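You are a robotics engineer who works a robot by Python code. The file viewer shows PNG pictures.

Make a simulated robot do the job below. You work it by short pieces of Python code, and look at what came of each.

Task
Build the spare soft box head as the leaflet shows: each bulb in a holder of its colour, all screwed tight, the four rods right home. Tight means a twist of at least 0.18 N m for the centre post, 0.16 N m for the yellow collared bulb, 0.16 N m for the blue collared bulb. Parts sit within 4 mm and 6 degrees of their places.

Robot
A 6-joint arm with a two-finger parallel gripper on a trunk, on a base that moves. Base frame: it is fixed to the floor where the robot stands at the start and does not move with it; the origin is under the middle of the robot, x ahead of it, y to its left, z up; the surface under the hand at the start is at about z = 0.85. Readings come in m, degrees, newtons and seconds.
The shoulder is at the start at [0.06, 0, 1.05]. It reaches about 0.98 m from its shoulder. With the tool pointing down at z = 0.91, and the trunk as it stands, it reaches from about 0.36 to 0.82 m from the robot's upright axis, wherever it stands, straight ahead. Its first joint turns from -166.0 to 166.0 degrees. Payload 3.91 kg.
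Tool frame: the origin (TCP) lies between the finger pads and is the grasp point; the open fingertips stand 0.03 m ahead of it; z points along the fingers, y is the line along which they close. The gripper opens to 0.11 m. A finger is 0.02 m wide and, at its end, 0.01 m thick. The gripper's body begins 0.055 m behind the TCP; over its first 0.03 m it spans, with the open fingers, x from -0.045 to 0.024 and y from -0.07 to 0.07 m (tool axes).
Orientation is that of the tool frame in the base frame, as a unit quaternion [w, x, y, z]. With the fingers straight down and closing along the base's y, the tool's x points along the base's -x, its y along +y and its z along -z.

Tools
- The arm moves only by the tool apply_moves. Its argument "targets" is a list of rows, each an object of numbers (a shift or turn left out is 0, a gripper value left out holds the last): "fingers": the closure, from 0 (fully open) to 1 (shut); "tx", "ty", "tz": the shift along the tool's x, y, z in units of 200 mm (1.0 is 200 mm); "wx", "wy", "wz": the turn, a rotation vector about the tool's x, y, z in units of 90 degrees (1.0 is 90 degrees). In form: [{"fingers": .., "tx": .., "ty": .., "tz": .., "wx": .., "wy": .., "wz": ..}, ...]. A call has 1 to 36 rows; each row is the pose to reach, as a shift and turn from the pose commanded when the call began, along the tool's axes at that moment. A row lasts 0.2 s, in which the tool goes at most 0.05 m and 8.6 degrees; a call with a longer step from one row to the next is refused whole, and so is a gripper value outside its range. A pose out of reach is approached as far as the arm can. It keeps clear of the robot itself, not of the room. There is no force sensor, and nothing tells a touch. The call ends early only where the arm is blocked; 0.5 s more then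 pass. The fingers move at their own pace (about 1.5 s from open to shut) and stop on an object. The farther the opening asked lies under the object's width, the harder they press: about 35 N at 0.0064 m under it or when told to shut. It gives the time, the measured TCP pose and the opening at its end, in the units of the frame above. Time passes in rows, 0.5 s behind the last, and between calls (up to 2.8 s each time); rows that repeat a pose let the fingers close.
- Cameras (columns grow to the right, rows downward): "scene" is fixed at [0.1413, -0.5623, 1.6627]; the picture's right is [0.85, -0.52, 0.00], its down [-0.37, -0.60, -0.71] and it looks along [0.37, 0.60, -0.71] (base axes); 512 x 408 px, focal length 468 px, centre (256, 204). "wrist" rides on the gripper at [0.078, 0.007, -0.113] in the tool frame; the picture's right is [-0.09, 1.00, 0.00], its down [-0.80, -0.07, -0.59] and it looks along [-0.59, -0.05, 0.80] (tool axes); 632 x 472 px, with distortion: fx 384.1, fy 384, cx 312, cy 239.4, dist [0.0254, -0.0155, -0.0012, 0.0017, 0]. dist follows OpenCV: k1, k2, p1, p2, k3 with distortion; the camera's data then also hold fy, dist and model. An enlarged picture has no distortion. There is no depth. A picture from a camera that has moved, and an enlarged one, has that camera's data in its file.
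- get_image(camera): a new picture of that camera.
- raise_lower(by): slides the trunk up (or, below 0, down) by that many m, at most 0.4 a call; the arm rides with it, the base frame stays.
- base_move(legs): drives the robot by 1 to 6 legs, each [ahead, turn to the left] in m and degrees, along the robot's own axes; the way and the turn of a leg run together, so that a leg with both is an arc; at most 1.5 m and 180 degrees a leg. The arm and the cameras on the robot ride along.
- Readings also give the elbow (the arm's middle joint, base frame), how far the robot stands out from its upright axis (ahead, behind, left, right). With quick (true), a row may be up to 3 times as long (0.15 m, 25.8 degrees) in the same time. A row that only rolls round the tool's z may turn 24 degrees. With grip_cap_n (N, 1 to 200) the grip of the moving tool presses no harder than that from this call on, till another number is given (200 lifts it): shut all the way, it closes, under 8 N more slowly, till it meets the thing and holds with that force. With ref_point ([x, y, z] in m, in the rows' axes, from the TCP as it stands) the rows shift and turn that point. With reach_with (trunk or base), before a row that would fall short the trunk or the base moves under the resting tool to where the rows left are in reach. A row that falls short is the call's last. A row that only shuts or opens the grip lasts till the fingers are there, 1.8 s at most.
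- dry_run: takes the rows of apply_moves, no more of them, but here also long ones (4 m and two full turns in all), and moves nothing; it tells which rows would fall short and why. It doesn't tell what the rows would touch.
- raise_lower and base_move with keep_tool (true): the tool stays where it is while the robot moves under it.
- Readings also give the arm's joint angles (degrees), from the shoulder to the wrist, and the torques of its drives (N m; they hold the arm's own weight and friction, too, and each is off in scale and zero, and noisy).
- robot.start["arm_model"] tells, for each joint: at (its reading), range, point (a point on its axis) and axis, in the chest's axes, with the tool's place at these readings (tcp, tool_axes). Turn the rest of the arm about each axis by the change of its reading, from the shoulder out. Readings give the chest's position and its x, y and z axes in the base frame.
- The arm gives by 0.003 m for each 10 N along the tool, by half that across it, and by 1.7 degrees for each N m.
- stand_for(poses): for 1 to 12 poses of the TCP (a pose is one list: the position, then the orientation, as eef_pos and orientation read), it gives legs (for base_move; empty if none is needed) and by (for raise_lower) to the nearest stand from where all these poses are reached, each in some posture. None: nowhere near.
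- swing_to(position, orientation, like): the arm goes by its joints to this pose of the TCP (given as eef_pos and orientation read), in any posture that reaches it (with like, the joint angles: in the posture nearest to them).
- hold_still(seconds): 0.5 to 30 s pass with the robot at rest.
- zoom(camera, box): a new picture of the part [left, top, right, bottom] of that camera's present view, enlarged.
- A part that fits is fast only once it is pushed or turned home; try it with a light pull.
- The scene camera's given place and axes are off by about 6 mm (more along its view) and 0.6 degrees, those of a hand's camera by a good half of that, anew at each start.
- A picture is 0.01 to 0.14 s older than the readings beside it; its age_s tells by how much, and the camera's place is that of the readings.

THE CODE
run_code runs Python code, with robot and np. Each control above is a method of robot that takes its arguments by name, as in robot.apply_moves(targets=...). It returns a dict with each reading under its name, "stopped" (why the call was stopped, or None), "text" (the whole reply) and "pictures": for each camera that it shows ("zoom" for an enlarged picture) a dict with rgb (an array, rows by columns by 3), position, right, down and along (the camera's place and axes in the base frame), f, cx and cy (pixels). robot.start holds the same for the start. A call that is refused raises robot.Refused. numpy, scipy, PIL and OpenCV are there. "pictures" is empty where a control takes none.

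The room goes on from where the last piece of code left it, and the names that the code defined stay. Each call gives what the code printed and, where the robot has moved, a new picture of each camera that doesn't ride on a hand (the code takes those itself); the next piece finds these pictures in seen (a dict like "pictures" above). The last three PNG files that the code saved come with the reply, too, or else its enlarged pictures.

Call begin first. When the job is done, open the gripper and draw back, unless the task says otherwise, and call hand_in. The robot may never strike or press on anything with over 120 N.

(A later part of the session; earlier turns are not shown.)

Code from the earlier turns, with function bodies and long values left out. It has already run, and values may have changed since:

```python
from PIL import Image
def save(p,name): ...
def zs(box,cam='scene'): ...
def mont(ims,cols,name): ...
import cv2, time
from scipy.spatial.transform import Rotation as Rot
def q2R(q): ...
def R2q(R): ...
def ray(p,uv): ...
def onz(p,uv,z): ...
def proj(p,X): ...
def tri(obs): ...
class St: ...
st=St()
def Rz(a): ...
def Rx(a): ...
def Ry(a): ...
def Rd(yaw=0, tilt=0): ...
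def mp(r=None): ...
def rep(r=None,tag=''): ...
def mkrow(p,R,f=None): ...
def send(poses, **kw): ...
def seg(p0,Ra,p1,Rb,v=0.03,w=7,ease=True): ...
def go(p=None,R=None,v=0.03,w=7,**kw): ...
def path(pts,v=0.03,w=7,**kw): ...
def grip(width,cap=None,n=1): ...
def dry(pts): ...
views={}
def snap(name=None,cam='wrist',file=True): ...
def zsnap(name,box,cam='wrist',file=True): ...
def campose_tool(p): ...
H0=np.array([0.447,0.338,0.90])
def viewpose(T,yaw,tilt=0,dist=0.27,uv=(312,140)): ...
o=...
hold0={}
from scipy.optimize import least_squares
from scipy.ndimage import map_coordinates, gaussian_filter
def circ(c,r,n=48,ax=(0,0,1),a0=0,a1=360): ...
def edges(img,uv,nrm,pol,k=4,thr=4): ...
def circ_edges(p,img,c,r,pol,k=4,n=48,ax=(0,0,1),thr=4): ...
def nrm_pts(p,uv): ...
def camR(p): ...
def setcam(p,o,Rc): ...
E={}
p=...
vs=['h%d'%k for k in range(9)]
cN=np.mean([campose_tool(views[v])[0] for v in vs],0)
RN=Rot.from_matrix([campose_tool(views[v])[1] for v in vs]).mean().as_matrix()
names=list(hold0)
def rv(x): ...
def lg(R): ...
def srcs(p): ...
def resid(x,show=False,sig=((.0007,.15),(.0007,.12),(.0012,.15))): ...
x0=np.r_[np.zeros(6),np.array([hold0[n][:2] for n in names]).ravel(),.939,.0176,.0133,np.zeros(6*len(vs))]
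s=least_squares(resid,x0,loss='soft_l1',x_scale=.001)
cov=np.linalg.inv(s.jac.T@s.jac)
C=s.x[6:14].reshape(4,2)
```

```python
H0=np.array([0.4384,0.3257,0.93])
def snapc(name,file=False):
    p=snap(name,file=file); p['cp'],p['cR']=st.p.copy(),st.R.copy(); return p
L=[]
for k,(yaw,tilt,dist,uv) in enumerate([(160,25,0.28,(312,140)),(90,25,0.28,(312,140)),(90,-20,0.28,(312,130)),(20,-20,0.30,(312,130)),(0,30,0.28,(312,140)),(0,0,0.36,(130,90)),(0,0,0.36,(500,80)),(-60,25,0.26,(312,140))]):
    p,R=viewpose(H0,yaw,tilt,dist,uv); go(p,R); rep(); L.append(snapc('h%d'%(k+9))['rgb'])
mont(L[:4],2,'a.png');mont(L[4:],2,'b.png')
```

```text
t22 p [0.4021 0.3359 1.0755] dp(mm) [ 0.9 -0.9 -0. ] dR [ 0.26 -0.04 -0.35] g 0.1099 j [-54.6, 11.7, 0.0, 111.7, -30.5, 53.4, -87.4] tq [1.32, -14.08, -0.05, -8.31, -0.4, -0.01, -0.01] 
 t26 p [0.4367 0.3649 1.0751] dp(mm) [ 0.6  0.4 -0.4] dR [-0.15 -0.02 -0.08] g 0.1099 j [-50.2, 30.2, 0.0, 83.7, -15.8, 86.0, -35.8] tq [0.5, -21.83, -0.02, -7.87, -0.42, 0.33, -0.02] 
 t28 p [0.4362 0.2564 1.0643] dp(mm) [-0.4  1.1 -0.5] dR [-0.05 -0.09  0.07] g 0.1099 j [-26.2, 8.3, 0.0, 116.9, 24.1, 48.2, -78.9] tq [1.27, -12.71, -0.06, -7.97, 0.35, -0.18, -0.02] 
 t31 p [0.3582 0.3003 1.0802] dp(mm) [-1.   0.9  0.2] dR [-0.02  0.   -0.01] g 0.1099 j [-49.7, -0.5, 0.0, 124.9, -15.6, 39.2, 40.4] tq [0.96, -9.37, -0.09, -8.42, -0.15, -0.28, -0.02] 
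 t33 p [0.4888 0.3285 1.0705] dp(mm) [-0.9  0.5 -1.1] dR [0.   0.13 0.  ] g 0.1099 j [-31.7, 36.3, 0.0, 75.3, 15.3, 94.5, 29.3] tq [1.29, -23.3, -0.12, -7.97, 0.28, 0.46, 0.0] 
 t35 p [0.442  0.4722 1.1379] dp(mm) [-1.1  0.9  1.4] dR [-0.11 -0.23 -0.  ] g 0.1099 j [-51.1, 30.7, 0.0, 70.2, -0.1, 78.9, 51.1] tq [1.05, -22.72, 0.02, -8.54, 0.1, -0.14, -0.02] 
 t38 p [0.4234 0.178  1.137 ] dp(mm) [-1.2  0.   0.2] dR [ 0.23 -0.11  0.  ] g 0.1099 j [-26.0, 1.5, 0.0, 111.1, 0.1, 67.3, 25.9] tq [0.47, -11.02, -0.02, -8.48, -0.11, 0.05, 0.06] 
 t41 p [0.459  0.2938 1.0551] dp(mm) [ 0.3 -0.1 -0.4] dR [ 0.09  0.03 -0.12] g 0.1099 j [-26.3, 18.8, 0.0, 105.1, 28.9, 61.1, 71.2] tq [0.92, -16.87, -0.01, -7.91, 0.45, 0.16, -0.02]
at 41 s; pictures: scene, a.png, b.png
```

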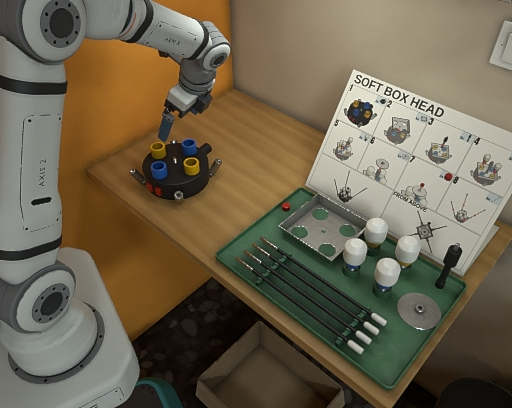

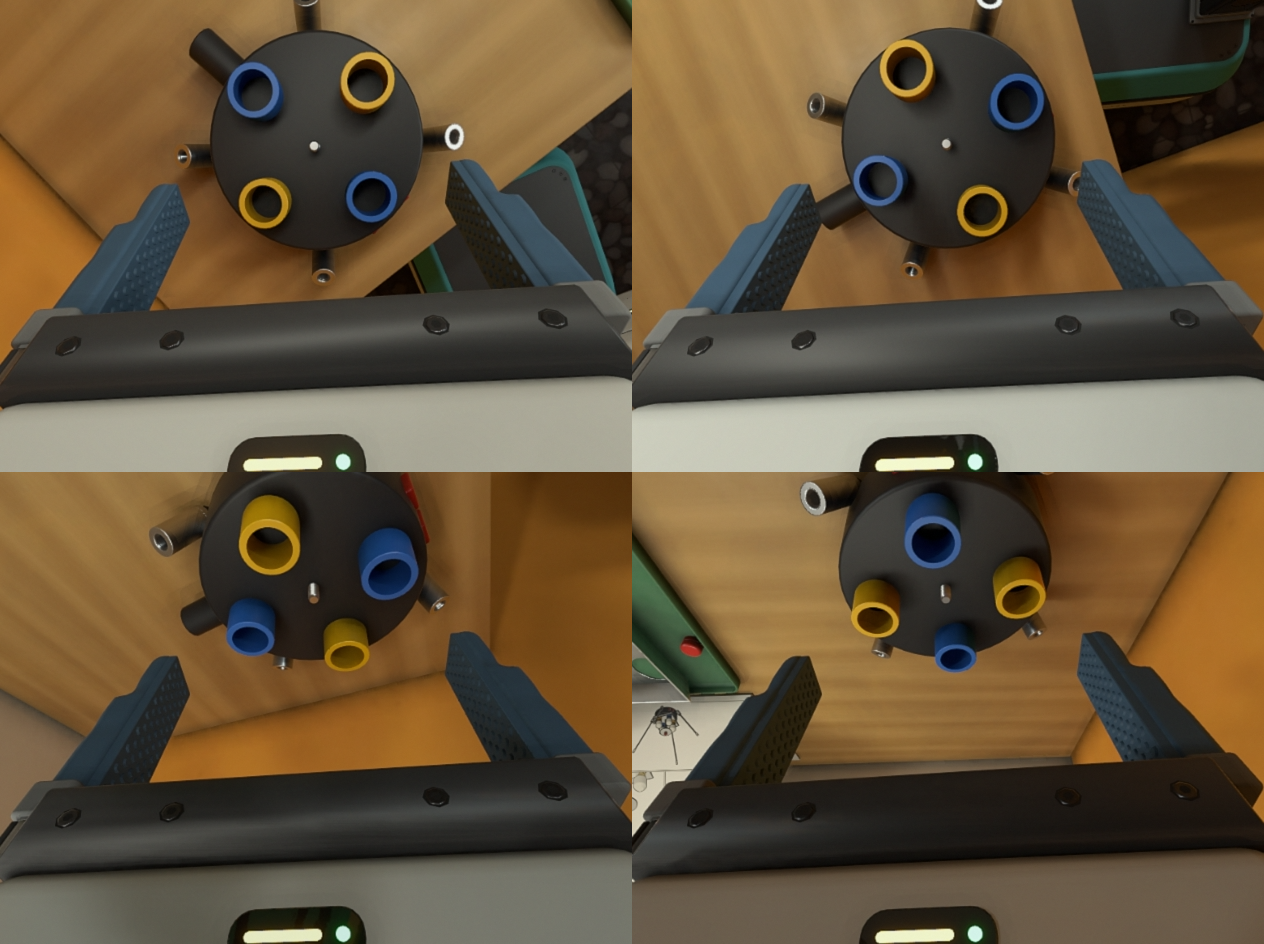

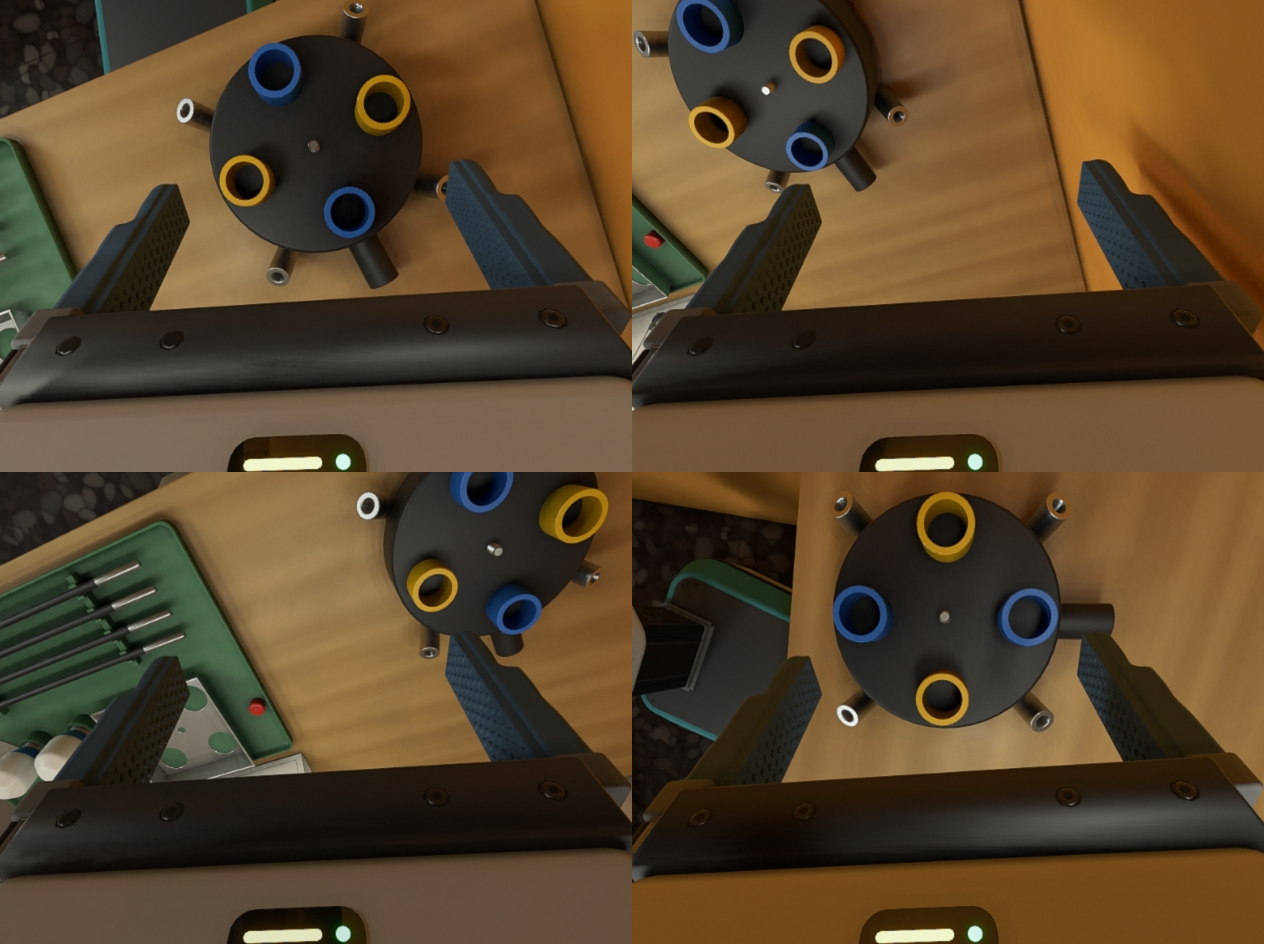

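```python
cal=St(); cal.c=cN+s.x[:3]; cal.R=RN@rv(s.x[3:6])
def fix(p,wc=0.5):
    # corrected camera from tool pose (blend of commanded and measured)
    tp,tR=p['tp'],p['tR']
    if 'cp' in p and wc>0:
        tp=tp*(1-wc)+p['cp']*wc; tR=rv(lg(p['cR']@tR.T)*wc*0.6)@tR
    return setcam(p,tp+tR@cal.c,tR@cal.R)
zt=s.x[14]; hold={n:np.r_[C[j],zt] for j,n in enumerate(names)}
vs=['h%d'%k for k in range(17)]
for v in vs:
    p=fix(views[v])
    for n,X in hold.items():
        im=p['rgb'].astype(float); img=im[...,2] if n[0]=='b' else im[...,0]
        c=X.copy()
        for it in range(3):
            eo=circ_edges(p,img,c,0.0173,-1,k=[4,3,2.5][it]); ei=circ_edges(p,img,c,0.013,1,k=[4,3,2.5][it])
            Po=np.array([onz(p,u,zt) for u in eo]);Pi=np.array([onz(p,u,zt) for u in ei])
            ss=least_squares(lambda x:np.r_[np.linalg.norm(Po[:,:2]-x[:2],axis=1)-x[2],np.linalg.norm(Pi[:,:2]-x[:2],axis=1)-x[3]]*1000,[c[0],c[1],.0173,.013],loss='soft_l1',f_scale=.2)
            c[:2]=ss.x[:2]
        E[v,n]=(nrm_pts(p,eo),nrm_pts(p,ei))
        if np.std(ss.fun)>.3: print(v,n,ss.x,len(eo),len(ei),np.std(ss.fun))
x0=np.r_[s.x[:17],np.zeros(6*len(vs))]
s=least_squares(resid,x0,loss='soft_l1',x_scale=.001); resid(s.x,True)
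cov=np.linalg.inv(s.jac.T@s.jac); print(s.x[:17]); print(np.sqrt(np.diag(cov))[:17])
C=s.x[6:14].reshape(4,2); print(C.mean(0),np.linalg.norm(C-C.mean(0),axis=1),np.degrees(np.arctan2(*(C-C.mean(0)).T[::-1])))
```

```text
h12 bB [0.4845 0.3475 0.0178 0.013 ] 48 48 0.3577508763948401
h0 (array([ 0.8, -0.7,  0.3]), array([ 0.06, -0.02,  0.  ])) (array([-0.1, -0.8,  0.3]), array([-0.06, -0.02,  0.  ])) (array([ 0.3, -0.3, -0.4]), array([ 0.01, -0.01, -0.01]))
h1 (array([-0.1,  1. , -0.3]), array([ 0.09, -0.05, -0.01])) (array([-0. ,  0.3,  0.5]), array([ 0.09, -0.05, -0.01])) (array([ 0.8, -2.7, -0.4]), array([ 0.03, -0.06, -0.01]))
h2 (array([ 0.2,  0.4, -1. ]), array([ 0.13, -0.11, -0.09])) (array([0.1, 0.1, 0.2]), array([ 0.03, -0.07, -0.01])) (array([-0.3, -0.7, -0.3]), array([-0.03,  0.1 , -0.03]))
h3 (array([-0.1,  1. , -0.2]), array([-0.12, -0.02, -0.09])) (array([-0.1,  0.7, -1.2]), array([0.12, 0.23, 0.07])) (array([ 1.7, -2.1, -0.7]), array([ 0.04,  0.12, -0.03]))
h4 (array([0.3, 0.1, 0.2]), array([-0.3 , -0.06,  0.02])) (array([ 0.2, -0.3, -0.1]), array([ 0.05, -0.01,  0.1 ])) (array([-1.4, -1.4, -0.3]), array([0.07, 0.  , 0.06]))
h5 (array([-0.2,  0.7, -0.5]), array([ 0.01, -0.01, -0.22])) (array([0.4, 0.3, 0.3]), array([ 0.01, -0.01, -0.04])) (array([-0.5, -0.1,  0.5]), array([-0.03,  0.06, -0.02]))
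h6 (array([ 0.1,  0.4, -0.2]), array([ 0.05, -0.28, -0.03])) (array([ 0.3, -0.4, -0.6]), array([-0.11,  0.05, -0.03])) (array([-0.3, -0.8,  0. ]), array([-0.1 , -0.01,  0.08]))
h7 (array([ 0.3,  0.7, -0. ]), array([-0.16, -0.17,  0.07])) (array([-0.3, -0.9, -0.6]), array([-0.07,  0.04,  0.04])) (array([-0.7, -1.2, -0.1]), array([-0.03,  0.07,  0.  ]))
h8 (array([ 0.2,  1.1, -0.3]), array([-0.07, -0.13, -0.17])) (array([-0.2, -0.1,  0.5]), array([ 0.04, -0.02, -0.06])) (array([ 1.7, -1.7,  1. ]), array([-0.02,  0.01,  0.01]))
h9 (array([-0.4,  0.9, -0.2]), array([-0.13,  0.1 ,  0.21])) (array([ 0.5,  0. , -0.2]), array([ 0.13,  0.06, -0.15])) (array([ 0.1, -1.1, -0.3]), array([ 0.03, -0.1 ,  0.01]))
h10 (array([ 0. , -0.2,  0.5]), array([0.09, 0.  , 0.12])) (array([0.7, 0.2, 0.1]), array([-0.05, -0.01,  0.04])) (array([-1.9, -1. ,  0.8]), array([ 0.04,  0.04, -0.02]))
h11 (array([-0. , -0. ,  0.3]), array([ 0.07, -0.01, -0.02])) (array([-0.4,  1.1, -0.2]), array([ 0.02, -0.1 ,  0.05])) (array([-1.3, -0.9,  0.3]), array([-0.08, -0.03, -0.01]))
h12 (array([0.1, 0.3, 0.1]), array([ 0.1 , -0.05, -0.01])) (array([-0.9,  1.2,  0.3]), array([ 0.09, -0.05, -0.02])) (array([-1.3, -0. , -0.2]), array([ 0.05,  0.01, -0.05]))
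h13 (array([ 0.3, -0.1,  0.6]), array([ 0.02, -0.07,  0.06])) (array([-0.6,  0.4, -0.5]), array([0.02, 0.06, 0.06])) (array([ 0.2, -0.3, -0.1]), array([0.01, 0.01, 0.08]))
h14 (array([ 0.5, -0.4, -0.3]), array([-0.01,  0.19,  0.02])) (array([-0.5,  0.5,  1.1]), array([-0.13, -0.04,  0.02])) (array([-0.7,  0.6,  0.4]), array([ 0.01,  0.02, -0.01]))
h15 (array([ 0.7, -0.8,  0.5]), array([-0.17,  0.07, -0.01])) (array([-0.5, -0.7,  0.7]), array([ 0.06, -0.04, -0.01])) (array([-0.3, -2.6,  0.5]), array([ 0.04, -0.04, -0.07]))
h16 (array([-0.3,  0. , -0.2]), array([-0.06, -0.04,  0.17])) (array([ 0. , -0.1, -0.6]), array([ 0.03, -0.  ,  0.05])) (array([ 0.8, -1.1,  0.4]), array([ 0.01,  0.06, -0.14]))
[ 0.0013  0.0013  0.0009  0.003  -0.0053  0.0017  0.4602  0.2754  0.488   0.3474  0.4159  0.3753  0.3881  0.3032  0.9357  0.0178  0.0134]
[0.0004 0.0003 0.0009 0.0006 0.0014 0.0017 0.0002 0.0002 0.0002 0.0002 0.0002 0.0002 0.0002 0.0002 0.0006 0.     0.    ]
[0.438  0.3253] [0.0546 0.0546 0.0546 0.0546] [ -66.0999   23.8857  113.8865 -156.0968]
at 41 s; pictures: none, as the robot has not moved
```

```python
cal.c=cN+s.x[:3]; cal.R=RN@rv(s.x[3:6]); sBA=s.x.copy()
def fix(p,wc=0.5):
    tp=p['tp']; Rt=camR(p)@RN.T
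    tR=rv(lg(p['tR']@Rt.T)*0.3)@Rt
    if 'cp' in p and wc>0: tp=tp*(1-wc)+p['cp']*wc
    q=setcam(p,tp+tR@cal.c,tR@cal.R); q['fp'],q['fR']=tp,tR; return q
HV={}
for k,v in enumerate(vs):
    p=views[v]; d=sBA[17+6*k:23+6*k]; tp=p['cp']+d[:3]; tR=rv(d[3:])@p['cR']
    HV[v]=setcam(p,tp+tR@cal.c,tR@cal.R)
HC=np.r_[C.mean(0),sBA[14]]; hold={n:np.r_[C[j],sBA[14]] for j,n in enumerate(names)}
def T(d,V=None):
    V=V or HV
    X,e=tri([(V[v],uv) for v,uv in d.items()]); return X,np.round(np.array(e)*1000,1)
def pol(X,c=None):
    c=HC if c is None else c
    d=X-c; return round(float(np.hypot(d[0],d[1])),4),round(float(np.degrees(np.arctan2(d[1],d[0]))),1),round(float(X[2]),4)
for n,d in {'stud':{'h1':(294.5,146),'h2':(292.5,162),'h5':(308,136),'h9':(314,146.5),'h13':(313,146),'h16':(312,145),'h11':(314,126)},
 's-111':{'h1':(137,87),'h9':(454.5,137),'h13':(185,110),'h16':(216,244),'h7':(488,54),'h12':(181,26),'h15':(368,34)},
 's-21':{'h1':(265,247),'h13':(278,276),'h16':(409,248),'h8':(179,111),'h3':(435,194),'h11':(162,67)},
 's69':{'h16':(425,34),'h9':(184,156),'h2':(440,69),'h10':(185,105),'h6':(165,79)},
 's159':{'h16':(211,33),'h9':(322,275),'h13':(353,10),'h3':(153,118),'h5':(463,35)}}.items():
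    X,e=T(d); print(n,X,pol(X),e)
def crop(p,X,half=40,sc=6,marks=None):
    u,v=proj(p,X)[0]; 
    M=np.array([[sc,0,-(u-half)*sc],[0,sc,-(v-half)*sc]],float)
    im=cv2.warpAffine(p['rgb'],M,(2*half*sc,2*half*sc),flags=cv2.INTER_CUBIC)
    if marks is not None:
        for a in proj(p,marks):
            b=M@np.r_[a,1]; cv2.circle(im,(int(round(b[0])),int(round(b[1]))),1,(0,255,0),-1)
    return im
# head top and table edges
for v,pts in {'h13':[(210,145),(422,145),(316,252),(316,36)],'h16':[(203,138),(427,138),(315,255),(315,21)]}.items():
    for z in (0.900,0.905,0.910): print(v,z,[pol(onz(HV[v],u,z))[0] for u in pts])
```

```text
stud [0.4382 0.3253 0.9229] (0.0001, 10.7, 0.9229) [0.3 0.5 0.5 1.  0.8 0.5 0.7]
s-111 [0.3995 0.2255 0.8982] (0.107, -111.1, 0.8982) [0.1 0.7 0.1 0.9 0.1 0.4 0.5]
s-21 [0.5138 0.311  0.9609] (0.0771, -10.7, 0.9609) [22.6 17.3 17.4 85.6 12.8 54.4]
s69 [0.4552 0.3437 1.0686] (0.0252, 47.0, 1.0686) [19.6 24.1 87.5 33.8 93.8]
s159 [0.3387 0.3637 0.8966] (0.1065, 158.9, 0.8966) [0.9 1.1 1.6 0.1 1.1]
h13 0.9 [0.0828, 0.083, 0.0818, 0.083]
h13 0.905 [0.0812, 0.0818, 0.0811, 0.081]
h13 0.91 [0.0796, 0.0807, 0.0804, 0.0791]
h16 0.9 [0.082, 0.0819, 0.0824, 0.083]
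h16 0.905 [0.0804, 0.0806, 0.0812, 0.0814]
h16 0.91 [0.0787, 0.0794, 0.08, 0.0797]
at 41 s; pictures: none, as the robot has not moved
```

```python
def sock(az,r=0.107,z=0.898,tilt=35,c=None):
    c=HC if c is None else c
    e=np.array([np.cos(np.radians(az)),np.sin(np.radians(az)),0])
    return np.r_[c[:2],z]+r*e, e*np.sin(np.radians(tilt))+np.array([0,0,np.cos(np.radians(tilt))])
ims=[]
for v,az in [('h1',-111.1),('h11',-21.1),('h7',-111.1),('h2',68.9),('h12',-111.1),('h16',-21.1),('h3',158.9),('h5',158.9)]:
    m,a=sock(az)
    mk=np.vstack([circ(m,0.008,24,a),circ(m,0.0035,12,a),circ(m-a*0.02,0.008,24,a),circ(m-a*0.04,0.008,24,a)])
    ims.append(crop(HV[v],m-a*0.015,32,6,mk))
mont(ims,4,'a.png')
zsnap('sh',[120,130,230,215],'scene')
```

```text
at 41 s; pictures: a.png, sh.png
```

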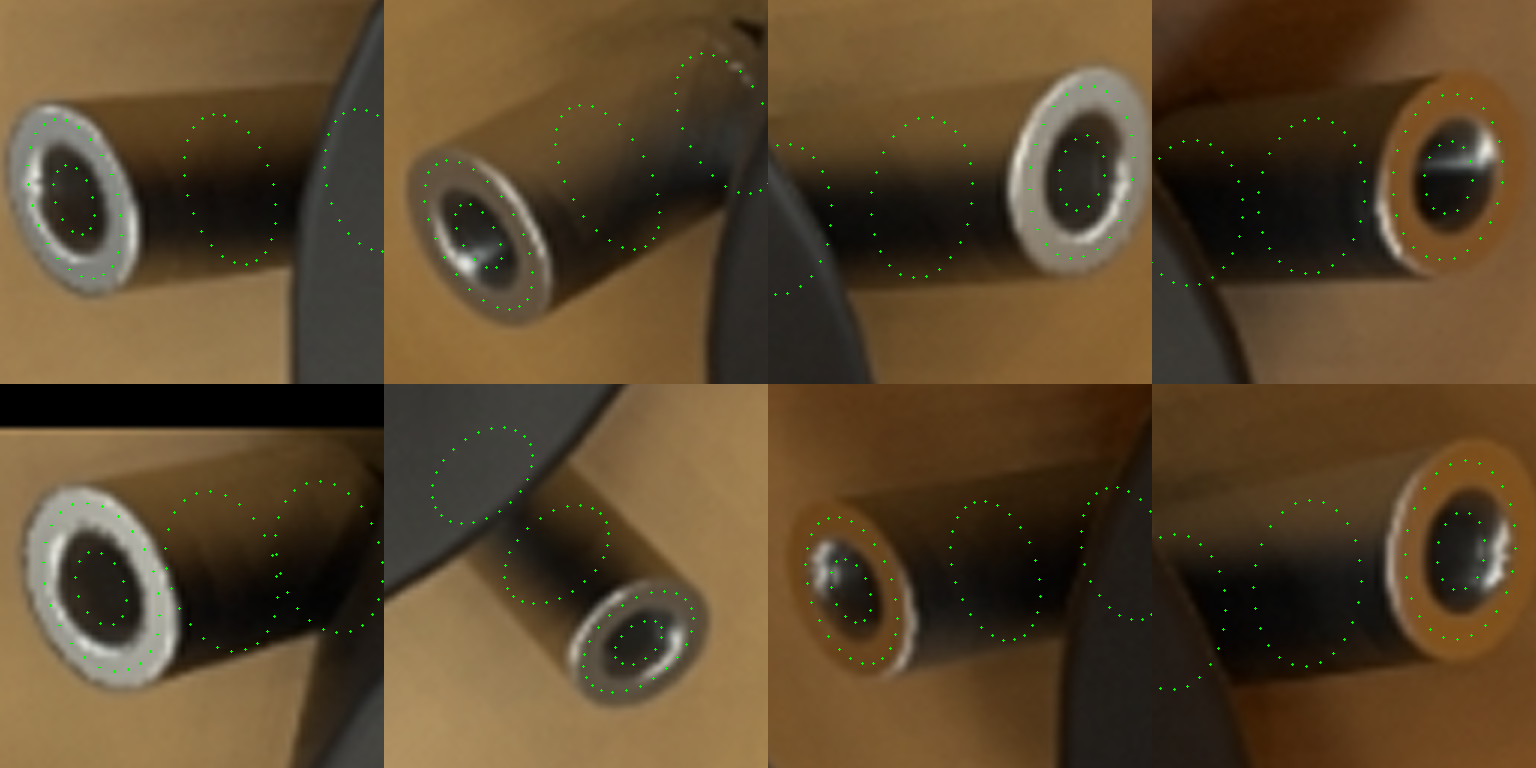

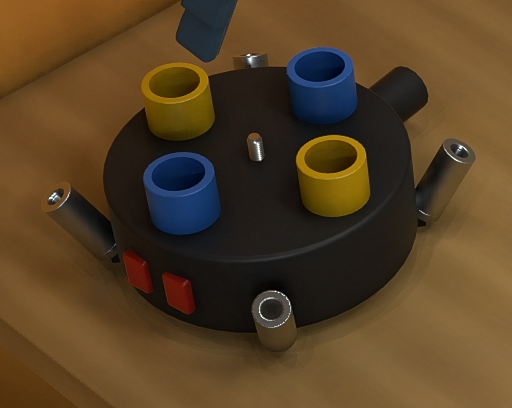

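```python
RF=np.array([0.645,-0.025,0.86])
go([0.47,0.15,1.15],Rd(0))
L=[]
for k,(yaw,tilt,dist,uv) in enumerate([(-60,10,0.34,(312,130)),(16,20,0.33,(312,130)),(16,-10,0.34,(312,130)),(80,10,0.36,(312,130))]):
    p,R=viewpose(RF,yaw,tilt,dist,uv); print(p); go(p,R); rep(); L.append(snapc('r%d'%k)['rgb'])
mont(L[:4],2,'a.png')
```

```text
[ 0.6458 -0.0193  1.0709]
 t46 p [ 0.6465 -0.0215  1.071 ] dp(mm) [ 0.7 -2.2  0.1] dR [-0.09 -0.   -0.13] g 0.1099 j [4.8, 32.4, 0.0, 78.2, 8.3, 75.3, 52.7] tq [0.8, -22.91, 0.03, -8.13, 0.08, 0.07, 0.04] 
[ 0.6751 -0.013   1.0585]
 t49 p [ 0.6765 -0.0126  1.0584] dp(mm) [ 1.4  0.4 -0.1] dR [-0.09  0.11  0.12] g 0.1099 j [-0.5, 46.1, 0.0, 57.3, -5.3, 96.0, -15.2] tq [1.0, -26.73, 0.03, -8.58, -0.06, 0.25, 0.0] 
[ 0.5706 -0.0426  1.0566]
 t51 p [ 0.5704 -0.0436  1.0579] dp(mm) [-0.2 -1.   1.3] dR [-0.22 -0.11 -0.1 ] g 0.1099 j [6.3, 15.8, 0.0, 106.4, 4.8, 48.5, -25.2] tq [0.36, -16.31, -0.29, -8.12, -0.06, -0.15, 0.06] 
[ 0.6395 -0.0323  1.0905]
 t54 p [ 0.6386 -0.0313  1.0905] dp(mm) [-0.9  1.  -0. ] dR [-0.27 -0.02  0.15] g 0.1099 j [-0.3, 28.5, 0.0, 81.4, -10.5, 72.1, -76.4] tq [0.53, -21.63, 0.02, -8.4, -0.25, -0.06, 0.07]
at 54 s; pictures: scene, a.png
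```

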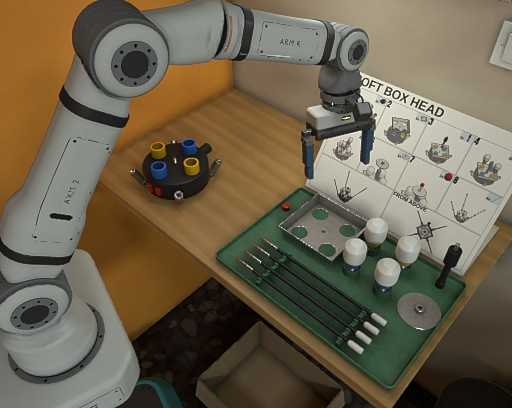

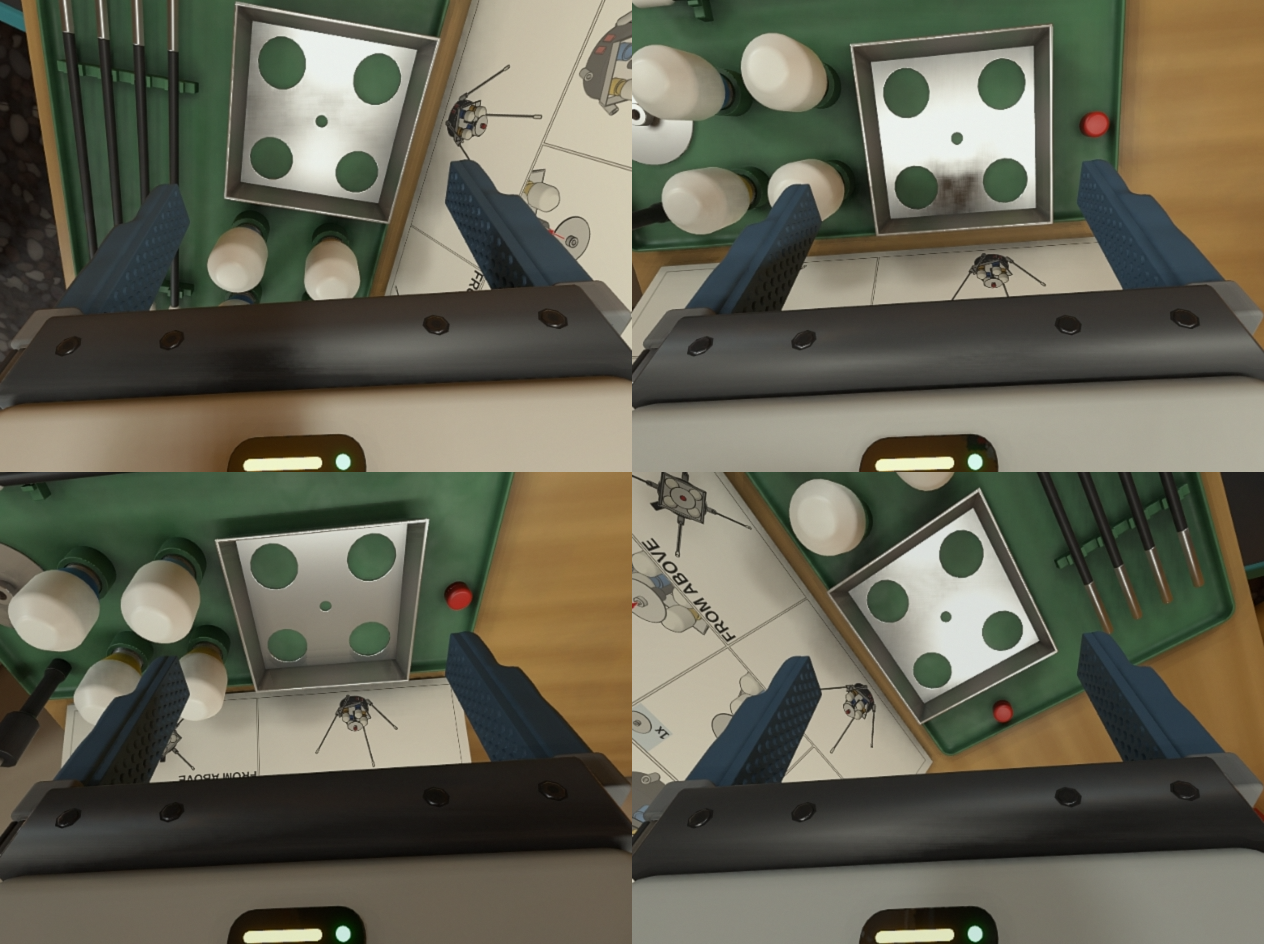

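```python
V={v:fix(views[v]) for v in ['r0','r1','r2','r3']}
D={'hole':{'r0':(321.5,121),'r1':(325,138),'r2':(325.5,133.5),'r3':(314,144.5)},
'c_nl':{'r0':(236,3),'r1':(420,26),'r2':(428,48),'r3':(424,180)},
'c_nr':{'r0':(225.5,197),'r1':(219,45),'r2':(216.5,68),'r3':(347,18)},
'c_fr':{'r0':(387.5,221),'r1':(246,234),'r2':(255.5,218),'r3':(197.5,120)},
'c_fl':{'r0':(438,38),'r1':(420,222),'r2':(410,208),'r3':(289,251)},
'h_nl':{'r0':(282,63),'r1':(369.5,84),'r2':(371.5,85),'r3':(370,158.5)},
'h_nr':{'r0':(271.5,159),'r1':(274,93),'r2':(274,95),'r3':(329,84)},
'h_fr':{'r0':(356.5,171),'r1':(284.5,187),'r2':(287.5,173),'r3':(256,129)},
'h_fl':{'r0':(377,79),'r1':(373,180),'r2':(370,166),'r3':(300.5,198)},
'b_nl':{'r0':(248,21),'r1':(404,47)},
'b_fl':{'r0':(417,47),'r1':(404,208),'r3':(298,227)},
'b_fr':{'r0':(379,202),'r1':(259,217),'r3':(222,124)},
'captop':{'r1':(465,124),'r2':(459,127),'r3':(371,242)},
'bulb1':{'r0':(237,268),'r1':(136,66),'r2':(160,144)},
}
P={}
for n,d in D.items():
    P[n],e=T(d,V); print(n,P[n],pol(P[n],P['hole']),e)
```

```text
hole [ 0.6473 -0.0147  0.8555] (0.0, 0.0, 0.8555) [0.8 0.3 0.5 0.5]
c_nl [0.5581 0.0358 0.8796] (0.1025, 150.5, 0.8796) [1.2 0.7 0.7 0.8]
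c_nr [ 0.5973 -0.1044  0.8793] (0.1027, -119.1, 0.8793) [0.5 0.4 0.5 0.8]
c_fr [ 0.7362 -0.0648  0.8786] (0.102, -29.4, 0.8786) [0.3 0.7 1.1 1.1]
c_fl [0.6965 0.0756 0.8798] (0.1028, 61.4, 0.8798) [1.  0.8 1.7 0.6]
h_nl [0.5996 0.012  0.854 ] (0.0547, 150.8, 0.854) [0.5 0.1 0.4 0.2]
h_nr [ 0.6209 -0.0624  0.8567] (0.0545, -119.0, 0.8567) [1.  0.2 1.  1.5]
h_fr [ 0.6949 -0.0412  0.8549] (0.0545, -29.1, 0.8549) [0.4 0.2 0.2 0.1]
h_fl [0.674  0.0334 0.8541] (0.055, 61.0, 0.8541) [0.8 0.2 0.7 0.3]
b_nl [0.571  0.0284 0.8771] (0.0877, 150.5, 0.8771) [2.3 2.3]
b_fl [0.6909 0.0668 0.8471] (0.0925, 61.9, 0.8471) [2.1 2.8 4.9]
b_fr [ 0.7211 -0.0553  0.8718] (0.0842, -28.8, 0.8718) [1.9 1.6 2.3]
captop [0.6158 0.0922 0.8654] (0.1115, 106.4, 0.8654) [0.1 0.7 0.7]
bulb1 [ 0.6278 -0.1333  0.9363] (0.1202, -99.4, 0.9363) [2.2 3.9 2.4]
at 54 s; pictures: none, as the robot has not moved
```

```python
Rc0=np.r_[P['hole'][:2],0.855]
def sq(c,h,z,yaw,n=12):
    t=np.linspace(-1,1,n); pts=[]
    for k in range(4):
        pts+= [np.r_[c[:2],z]+Rz(yaw+90*k)@np.array([h,h*a,0]) for a in t]
    return np.array(pts)
z=zsnap('rz',[185,5,440,260],file=False); z['cp'],z['cR']=st.p,st.R; z=fix(z); print(z['rgb'].shape)
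def overlay(p,marks,name=None,sc=2):
    im=cv2.resize(p['rgb'],None,fx=sc,fy=sc,interpolation=cv2.INTER_CUBIC)
    for a in proj(p,marks):
        b=(a+.5)*sc-.5
        if np.abs(b).max()<1e4: cv2.circle(im,(int(round(b[0])),int(round(b[1]))),1,(255,0,255),-1)
    if name: Image.fromarray(im).save(name)
    return im
mk=np.vstack([sq(Rc0,.0725,.8795,15.9),sq(Rc0,.063,.855,15.9),circ(Rc0,.005,12)]+[circ(Rc0+Rz(-29.1+90*k)@[.0546,0,0],.0195,24) for k in range(4)])
overlay(z,mk,'a.png')
Image.fromarray(crop(V['r1'],Rc0,115,4,mk)).save('b.png')
```

```text
(472, 632, 3)
at 54 s; pictures: a.png, b.png
```

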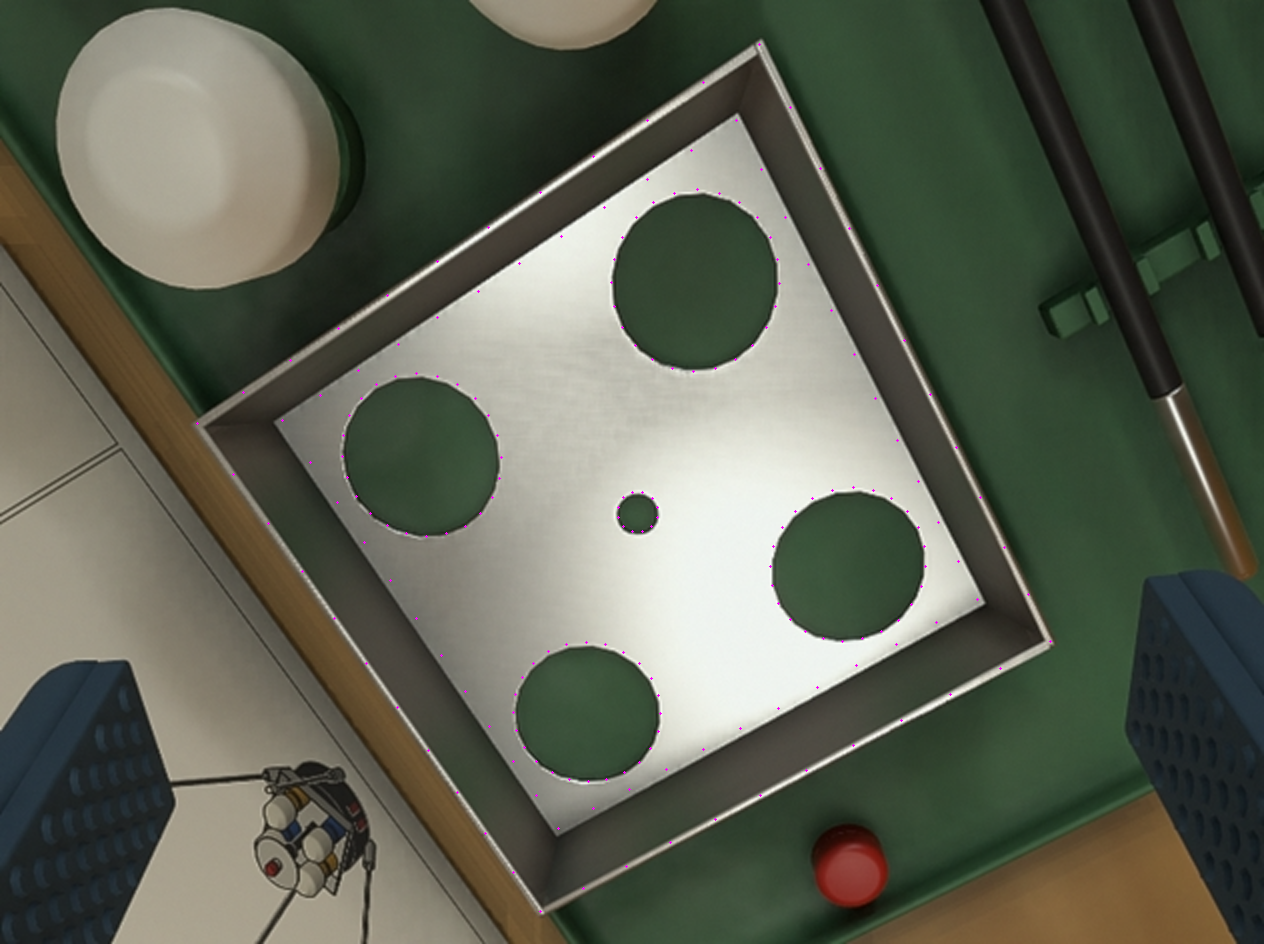

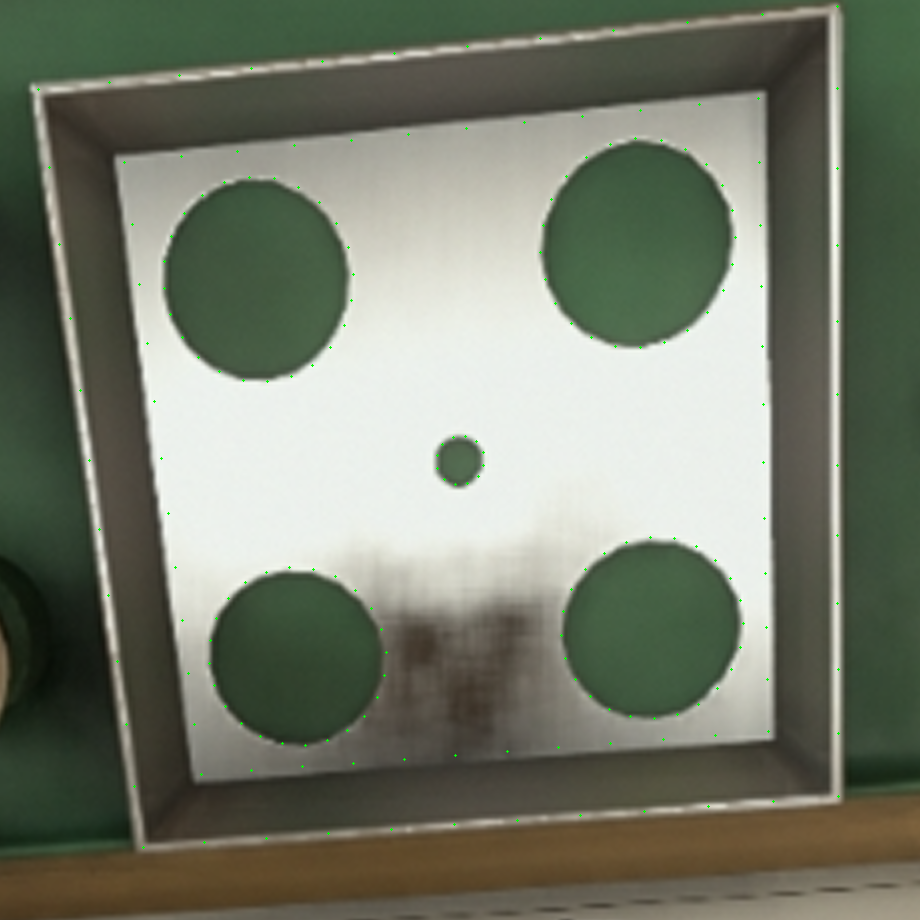

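```python
def U(a): return np.array([np.cos(np.radians(a)),np.sin(np.radians(a)),0.])
Z=np.array([0,0,1.])
fl=16.8
def wallgrasp(c,nyaw):
    # c: floor centre; nyaw: outward normal direction of the pinched wall
    n=U(nyaw); tz=-(n*np.sin(np.radians(fl))+Z*np.cos(np.radians(fl)))
    tx=-U(nyaw+90); ty=np.cross(tz,tx)
    tip=c+n*(0.0651+0.006*np.tan(np.radians(fl)))+Z*0.006
    return tip-tz*0.03,np.stack([tx,ty,tz],1)
gp,gR=wallgrasp(Rc0,195.9); print(gp,gR)
go([0.58,-0.03,1.08],Rd(10)); grip(0.018); rep()
path([([0.56,-0.04,1.04],gR),(gp-gR[:,2]*0.04,gR)]); rep()
p=fix(snapc('g0'))
mk=np.vstack([sq(Rc0,.0725,.8795,15.9),sq(Rc0,.0643,.855,15.9),circ(Rc0,.005,12)]+[circ(Rc0+Rz(-29.1+90*k)@[.0546,0,0],.0192,24) for k in range(4)])
def fingmarks(p,w):
    pts=[[x,s*(w/2+t),0.03] for x in (-.01,0,.01) for s in (-1,1) for t in (0,.01)]
    return p['fp']+np.array(pts)@p['fR'].T
overlay(p,np.vstack([mk,fingmarks(p,st.last['grip_width'])]),'a.png')
```

```text
[ 0.5746 -0.0354  0.8897] [[-0.274   0.9207  0.278 ]
 [ 0.9617  0.2623  0.0792]
 [-0.      0.289  -0.9573]]
 t58 p [ 0.5785 -0.0304  1.08  ] dp(mm) [-1.5 -0.4  0. ] dR [0.   0.   0.21] g 0.0186 j [3.3, 19.8, 0.0, 96.3, 0.0, 63.9, -13.4] tq [0.78, -17.63, -0.01, -8.6, -0.04, -0.03, -0.01] 
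 t63 p [ 0.5648 -0.0376  0.928 ] dp(mm) [ 1.3  1.  -0. ] dR [ 0.12  0.07 -0.11] g 0.0186 j [6.9, 24.4, 0.0, 119.0, 17.3, 22.0, 52.1] tq [0.4, -17.89, -0.08, -6.28, 0.15, -0.32, -0.04]
at 63 s; pictures: scene, a.png
```

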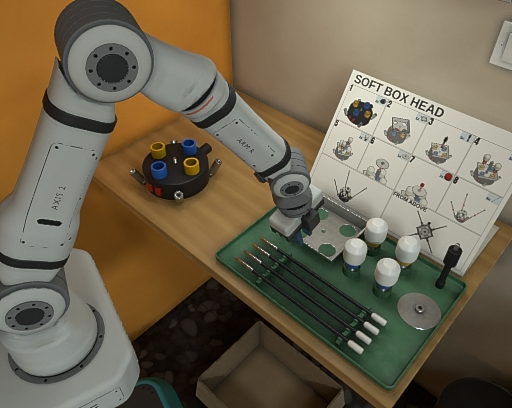

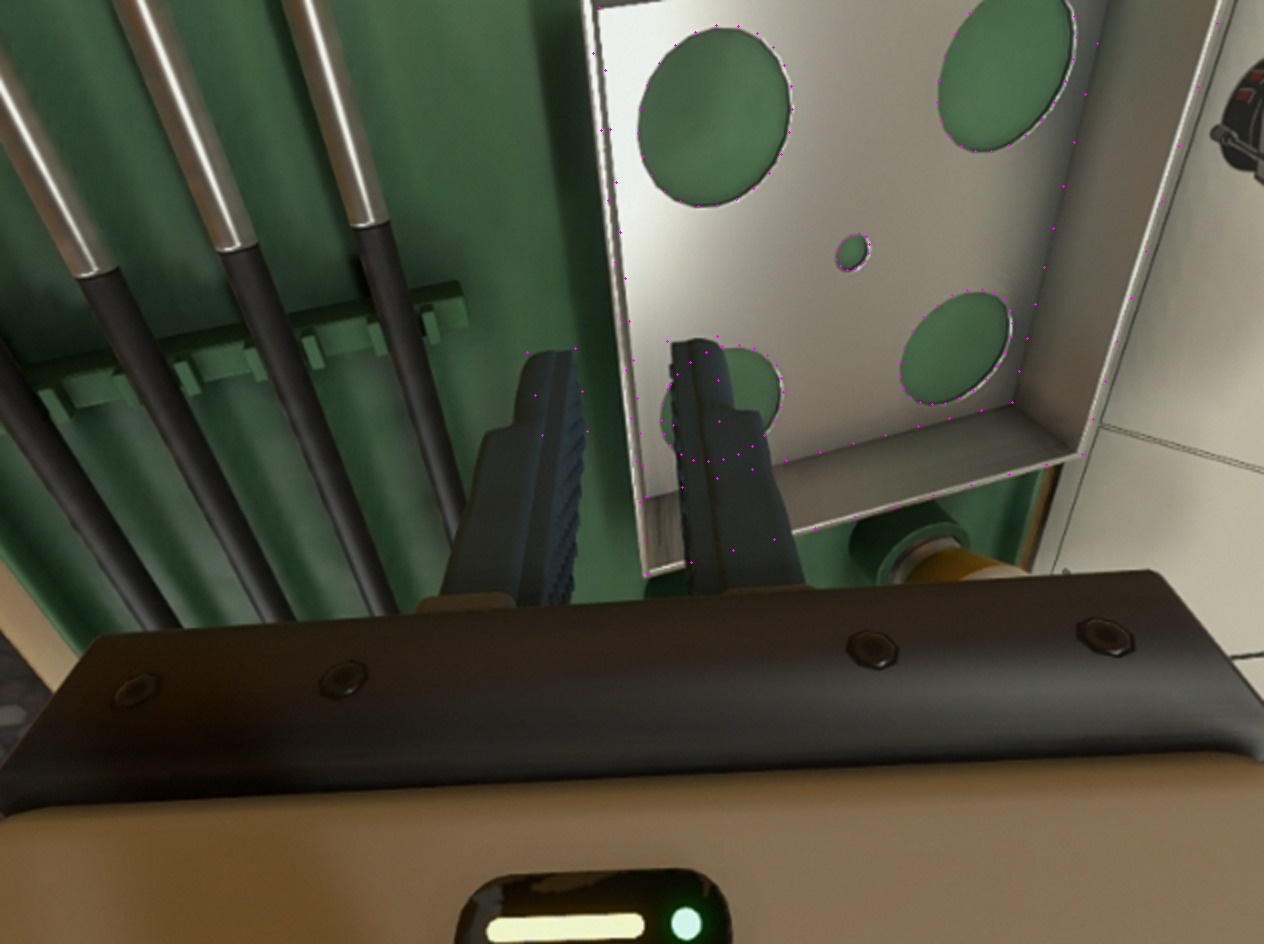

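```python
go(gp,gR,v=0.012); rep()
grip(0.0,cap=30,n=2); rep()
a=fix(snapc('g1'))
go(gp+Z*0.03,gR,v=0.01); rep()
b=fix(snapc('g2'))
mont([overlay(a,mk,sc=1),overlay(b,mk+Z*0.03,sc=1)],2,'a.png'); overlay(b,mk+Z*0.03,'b.png')
```

```text
t64 p [ 0.5758 -0.0347  0.8896] dp(mm) [ 1.2  0.7 -0.1] dR [-0.04  0.05 -0.13] g 0.0186 j [6.4, 29.8, 0.0, 118.0, 20.8, 17.8, 48.8] tq [1.16, -19.05, 0.0, -6.24, 0.13, -0.31, -0.01] 
 t66 p [ 0.574  -0.0366  0.8885] dp(mm) [-0.6 -1.2 -1.2] dR [ 0.03  0.14 -0.12] g 0.0012 j [6.4, 29.7, 0.0, 118.1, 21.0, 17.5, 48.5] tq [1.03, -18.89, -0.04, -6.05, 0.1, -0.35, 0.01] 
 t67 p [ 0.5743 -0.0357  0.9195] dp(mm) [-0.3 -0.3 -0.2] dR [-0.06  0.21 -0.13] g 0.001 j [6.4, 26.3, 0.0, 117.2, 16.7, 21.9, 53.1] tq [0.56, -19.1, -0.02, -7.22, 0.1, -0.4, 0.03]
at 67 s; pictures: scene, a.png, b.png
```

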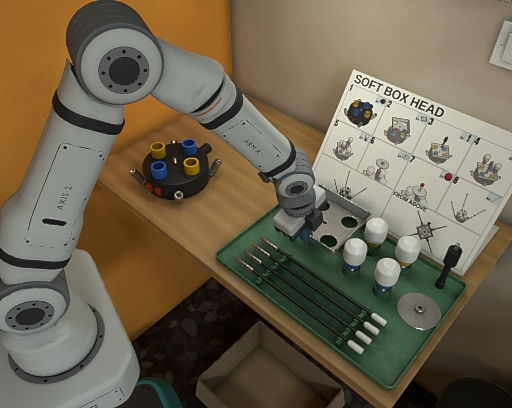

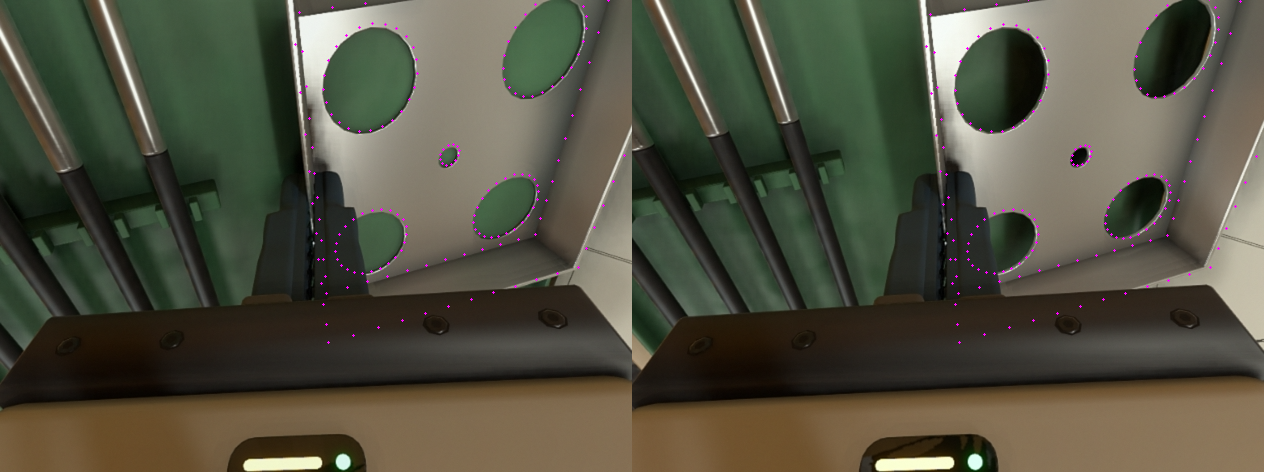

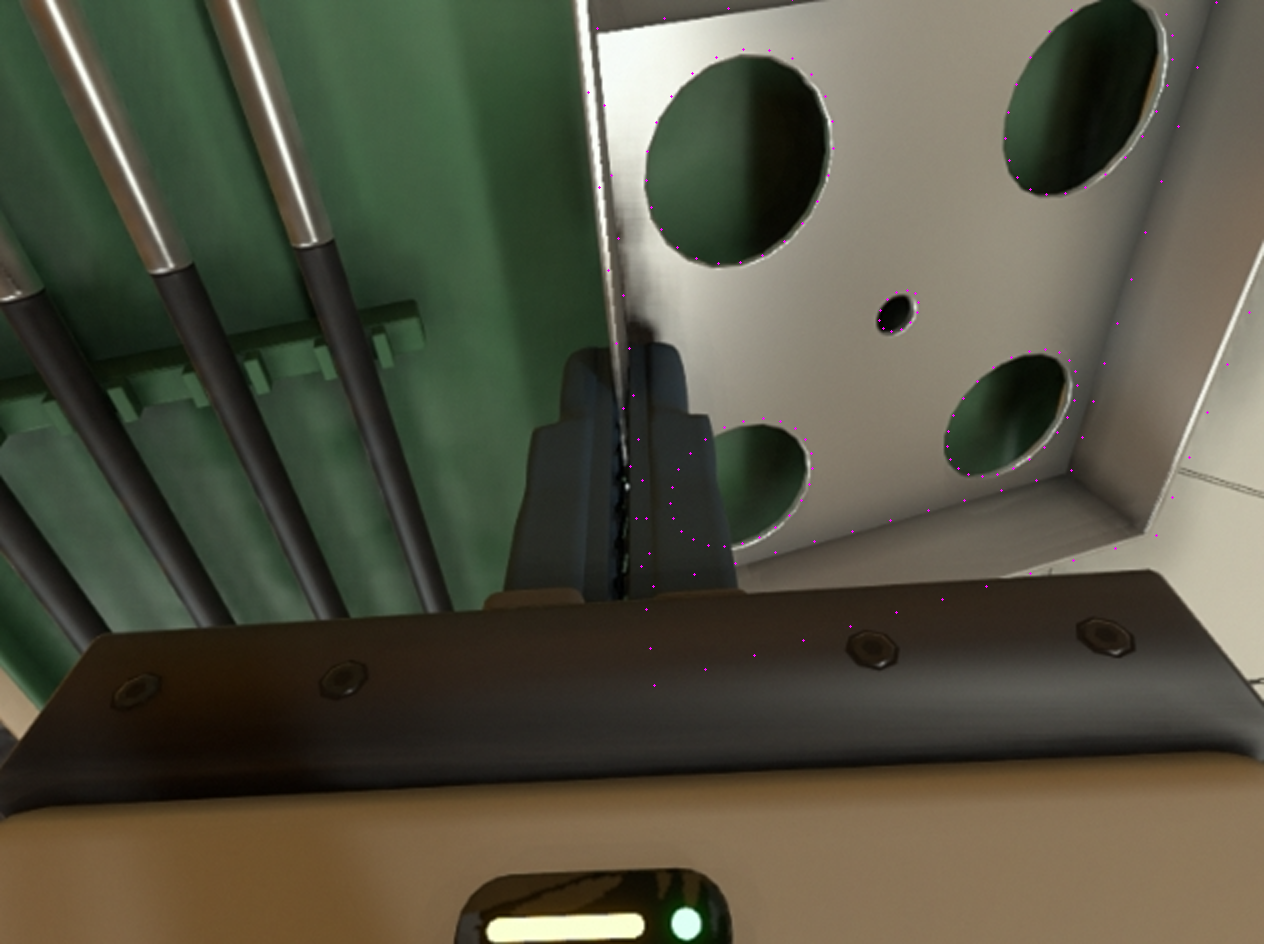

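```python
def fit_refl(p,c,R,its=(6,4,3)):
    img=p['rgb'].astype(float); img=img[...,0]*0.7+img[...,2]*0.3
    holes=[(Rz(45+90*k)@[.0546,0,0],.0192) for k in range(4)]+[(np.zeros(3),.005)]
    for k in its:
        ob=[]
        for h,r in holes:
            e=circ_edges(p,img,c+R@h,r,1,k=k,n=48 if r>.01 else 16,ax=R[:,2],thr=6)
            e=np.array([u for u in e if not (u[0]<375 and u[1]>195)])
            ob.append(nrm_pts(p,e)@camR(p).T if len(e) else np.zeros((0,3)))
        def f(x):
            cc=c+x[:3]; RR=rv(x[3:6])@R; o_=RR.T@(p['position']-cc); out=[]
            for (h,r),D in zip(holes,ob):
                D=D@RR; Pp=o_+D*(-o_[2]/D[:,2])[:,None]; out.append((np.linalg.norm(Pp-h,axis=1)-r-x[6])*1000)
            return np.concatenate(out)
        ss=least_squares(f,np.zeros(7),loss='soft_l1',f_scale=.2,x_scale=.001)
        c=c+ss.x[:3];R=rv(ss.x[3:6])@R
    print('rms',np.std(ss.fun),len(ss.fun),ss.x[6])
    return c,R
def reflmk(c,R): return c+np.vstack([sq(np.zeros(3),.0725,.0245,0),sq(np.zeros(3),.0643,0,0),circ(np.zeros(3),.005,12)]+[circ(Rz(45+90*k)@[.0546,0,0],.0192,24) for k in range(4)])@R.T
c,R=fit_refl(b,Rc0+Z*.03,Rz(15.9)); print(c,Rot.from_matrix(Rz(-15.9)@R).as_rotvec(degrees=True))
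overlay(b,reflmk(c,R),'a.png')
inh=(b['fR'].T@(c-b['fp']),b['fR'].T@R)
def toolfor(c,R,inh):
    tR=R@inh[1].T; return c-tR@inh[0],tR
Rt=Rz(68.9)
tp,tR=toolfor(np.r_[HC[:2],0.975],Rt,inh); print(tp)
path([(st.p+np.array([-0.02,0,0.10]),None),(tp+Z*0.02,tR),(tp,tR)],v=0.025); rep()
b2=fix(snapc('g3'))
hm=np.vstack([circ(X,.0178,24) for X in hold.values()])
overlay(b2,np.vstack([hm,reflmk(b2['fp']+b2['fR']@inh[0],b2['fR']@inh[1])]),'b.png')
```

```text
rms 0.3903880050521857 173 -0.0004999369169533526
[ 0.646  -0.0154  0.8857] [ 0.7085  1.4424 -0.0793]
[0.4105 0.2554 1.007 ]
 t72 p [0.4102 0.256  1.0075] dp(mm) [-0.3  0.6  0.5] dR [-0.24  0.04 -0.06] g 0.001 j [-31.3, 8.2, 0.0, 127.4, 19.8, 31.2, 36.6] tq [1.24, -13.16, -0.19, -7.91, 0.28, -0.3, -0.01]
at 72 s; pictures: scene, a.png, b.png
```

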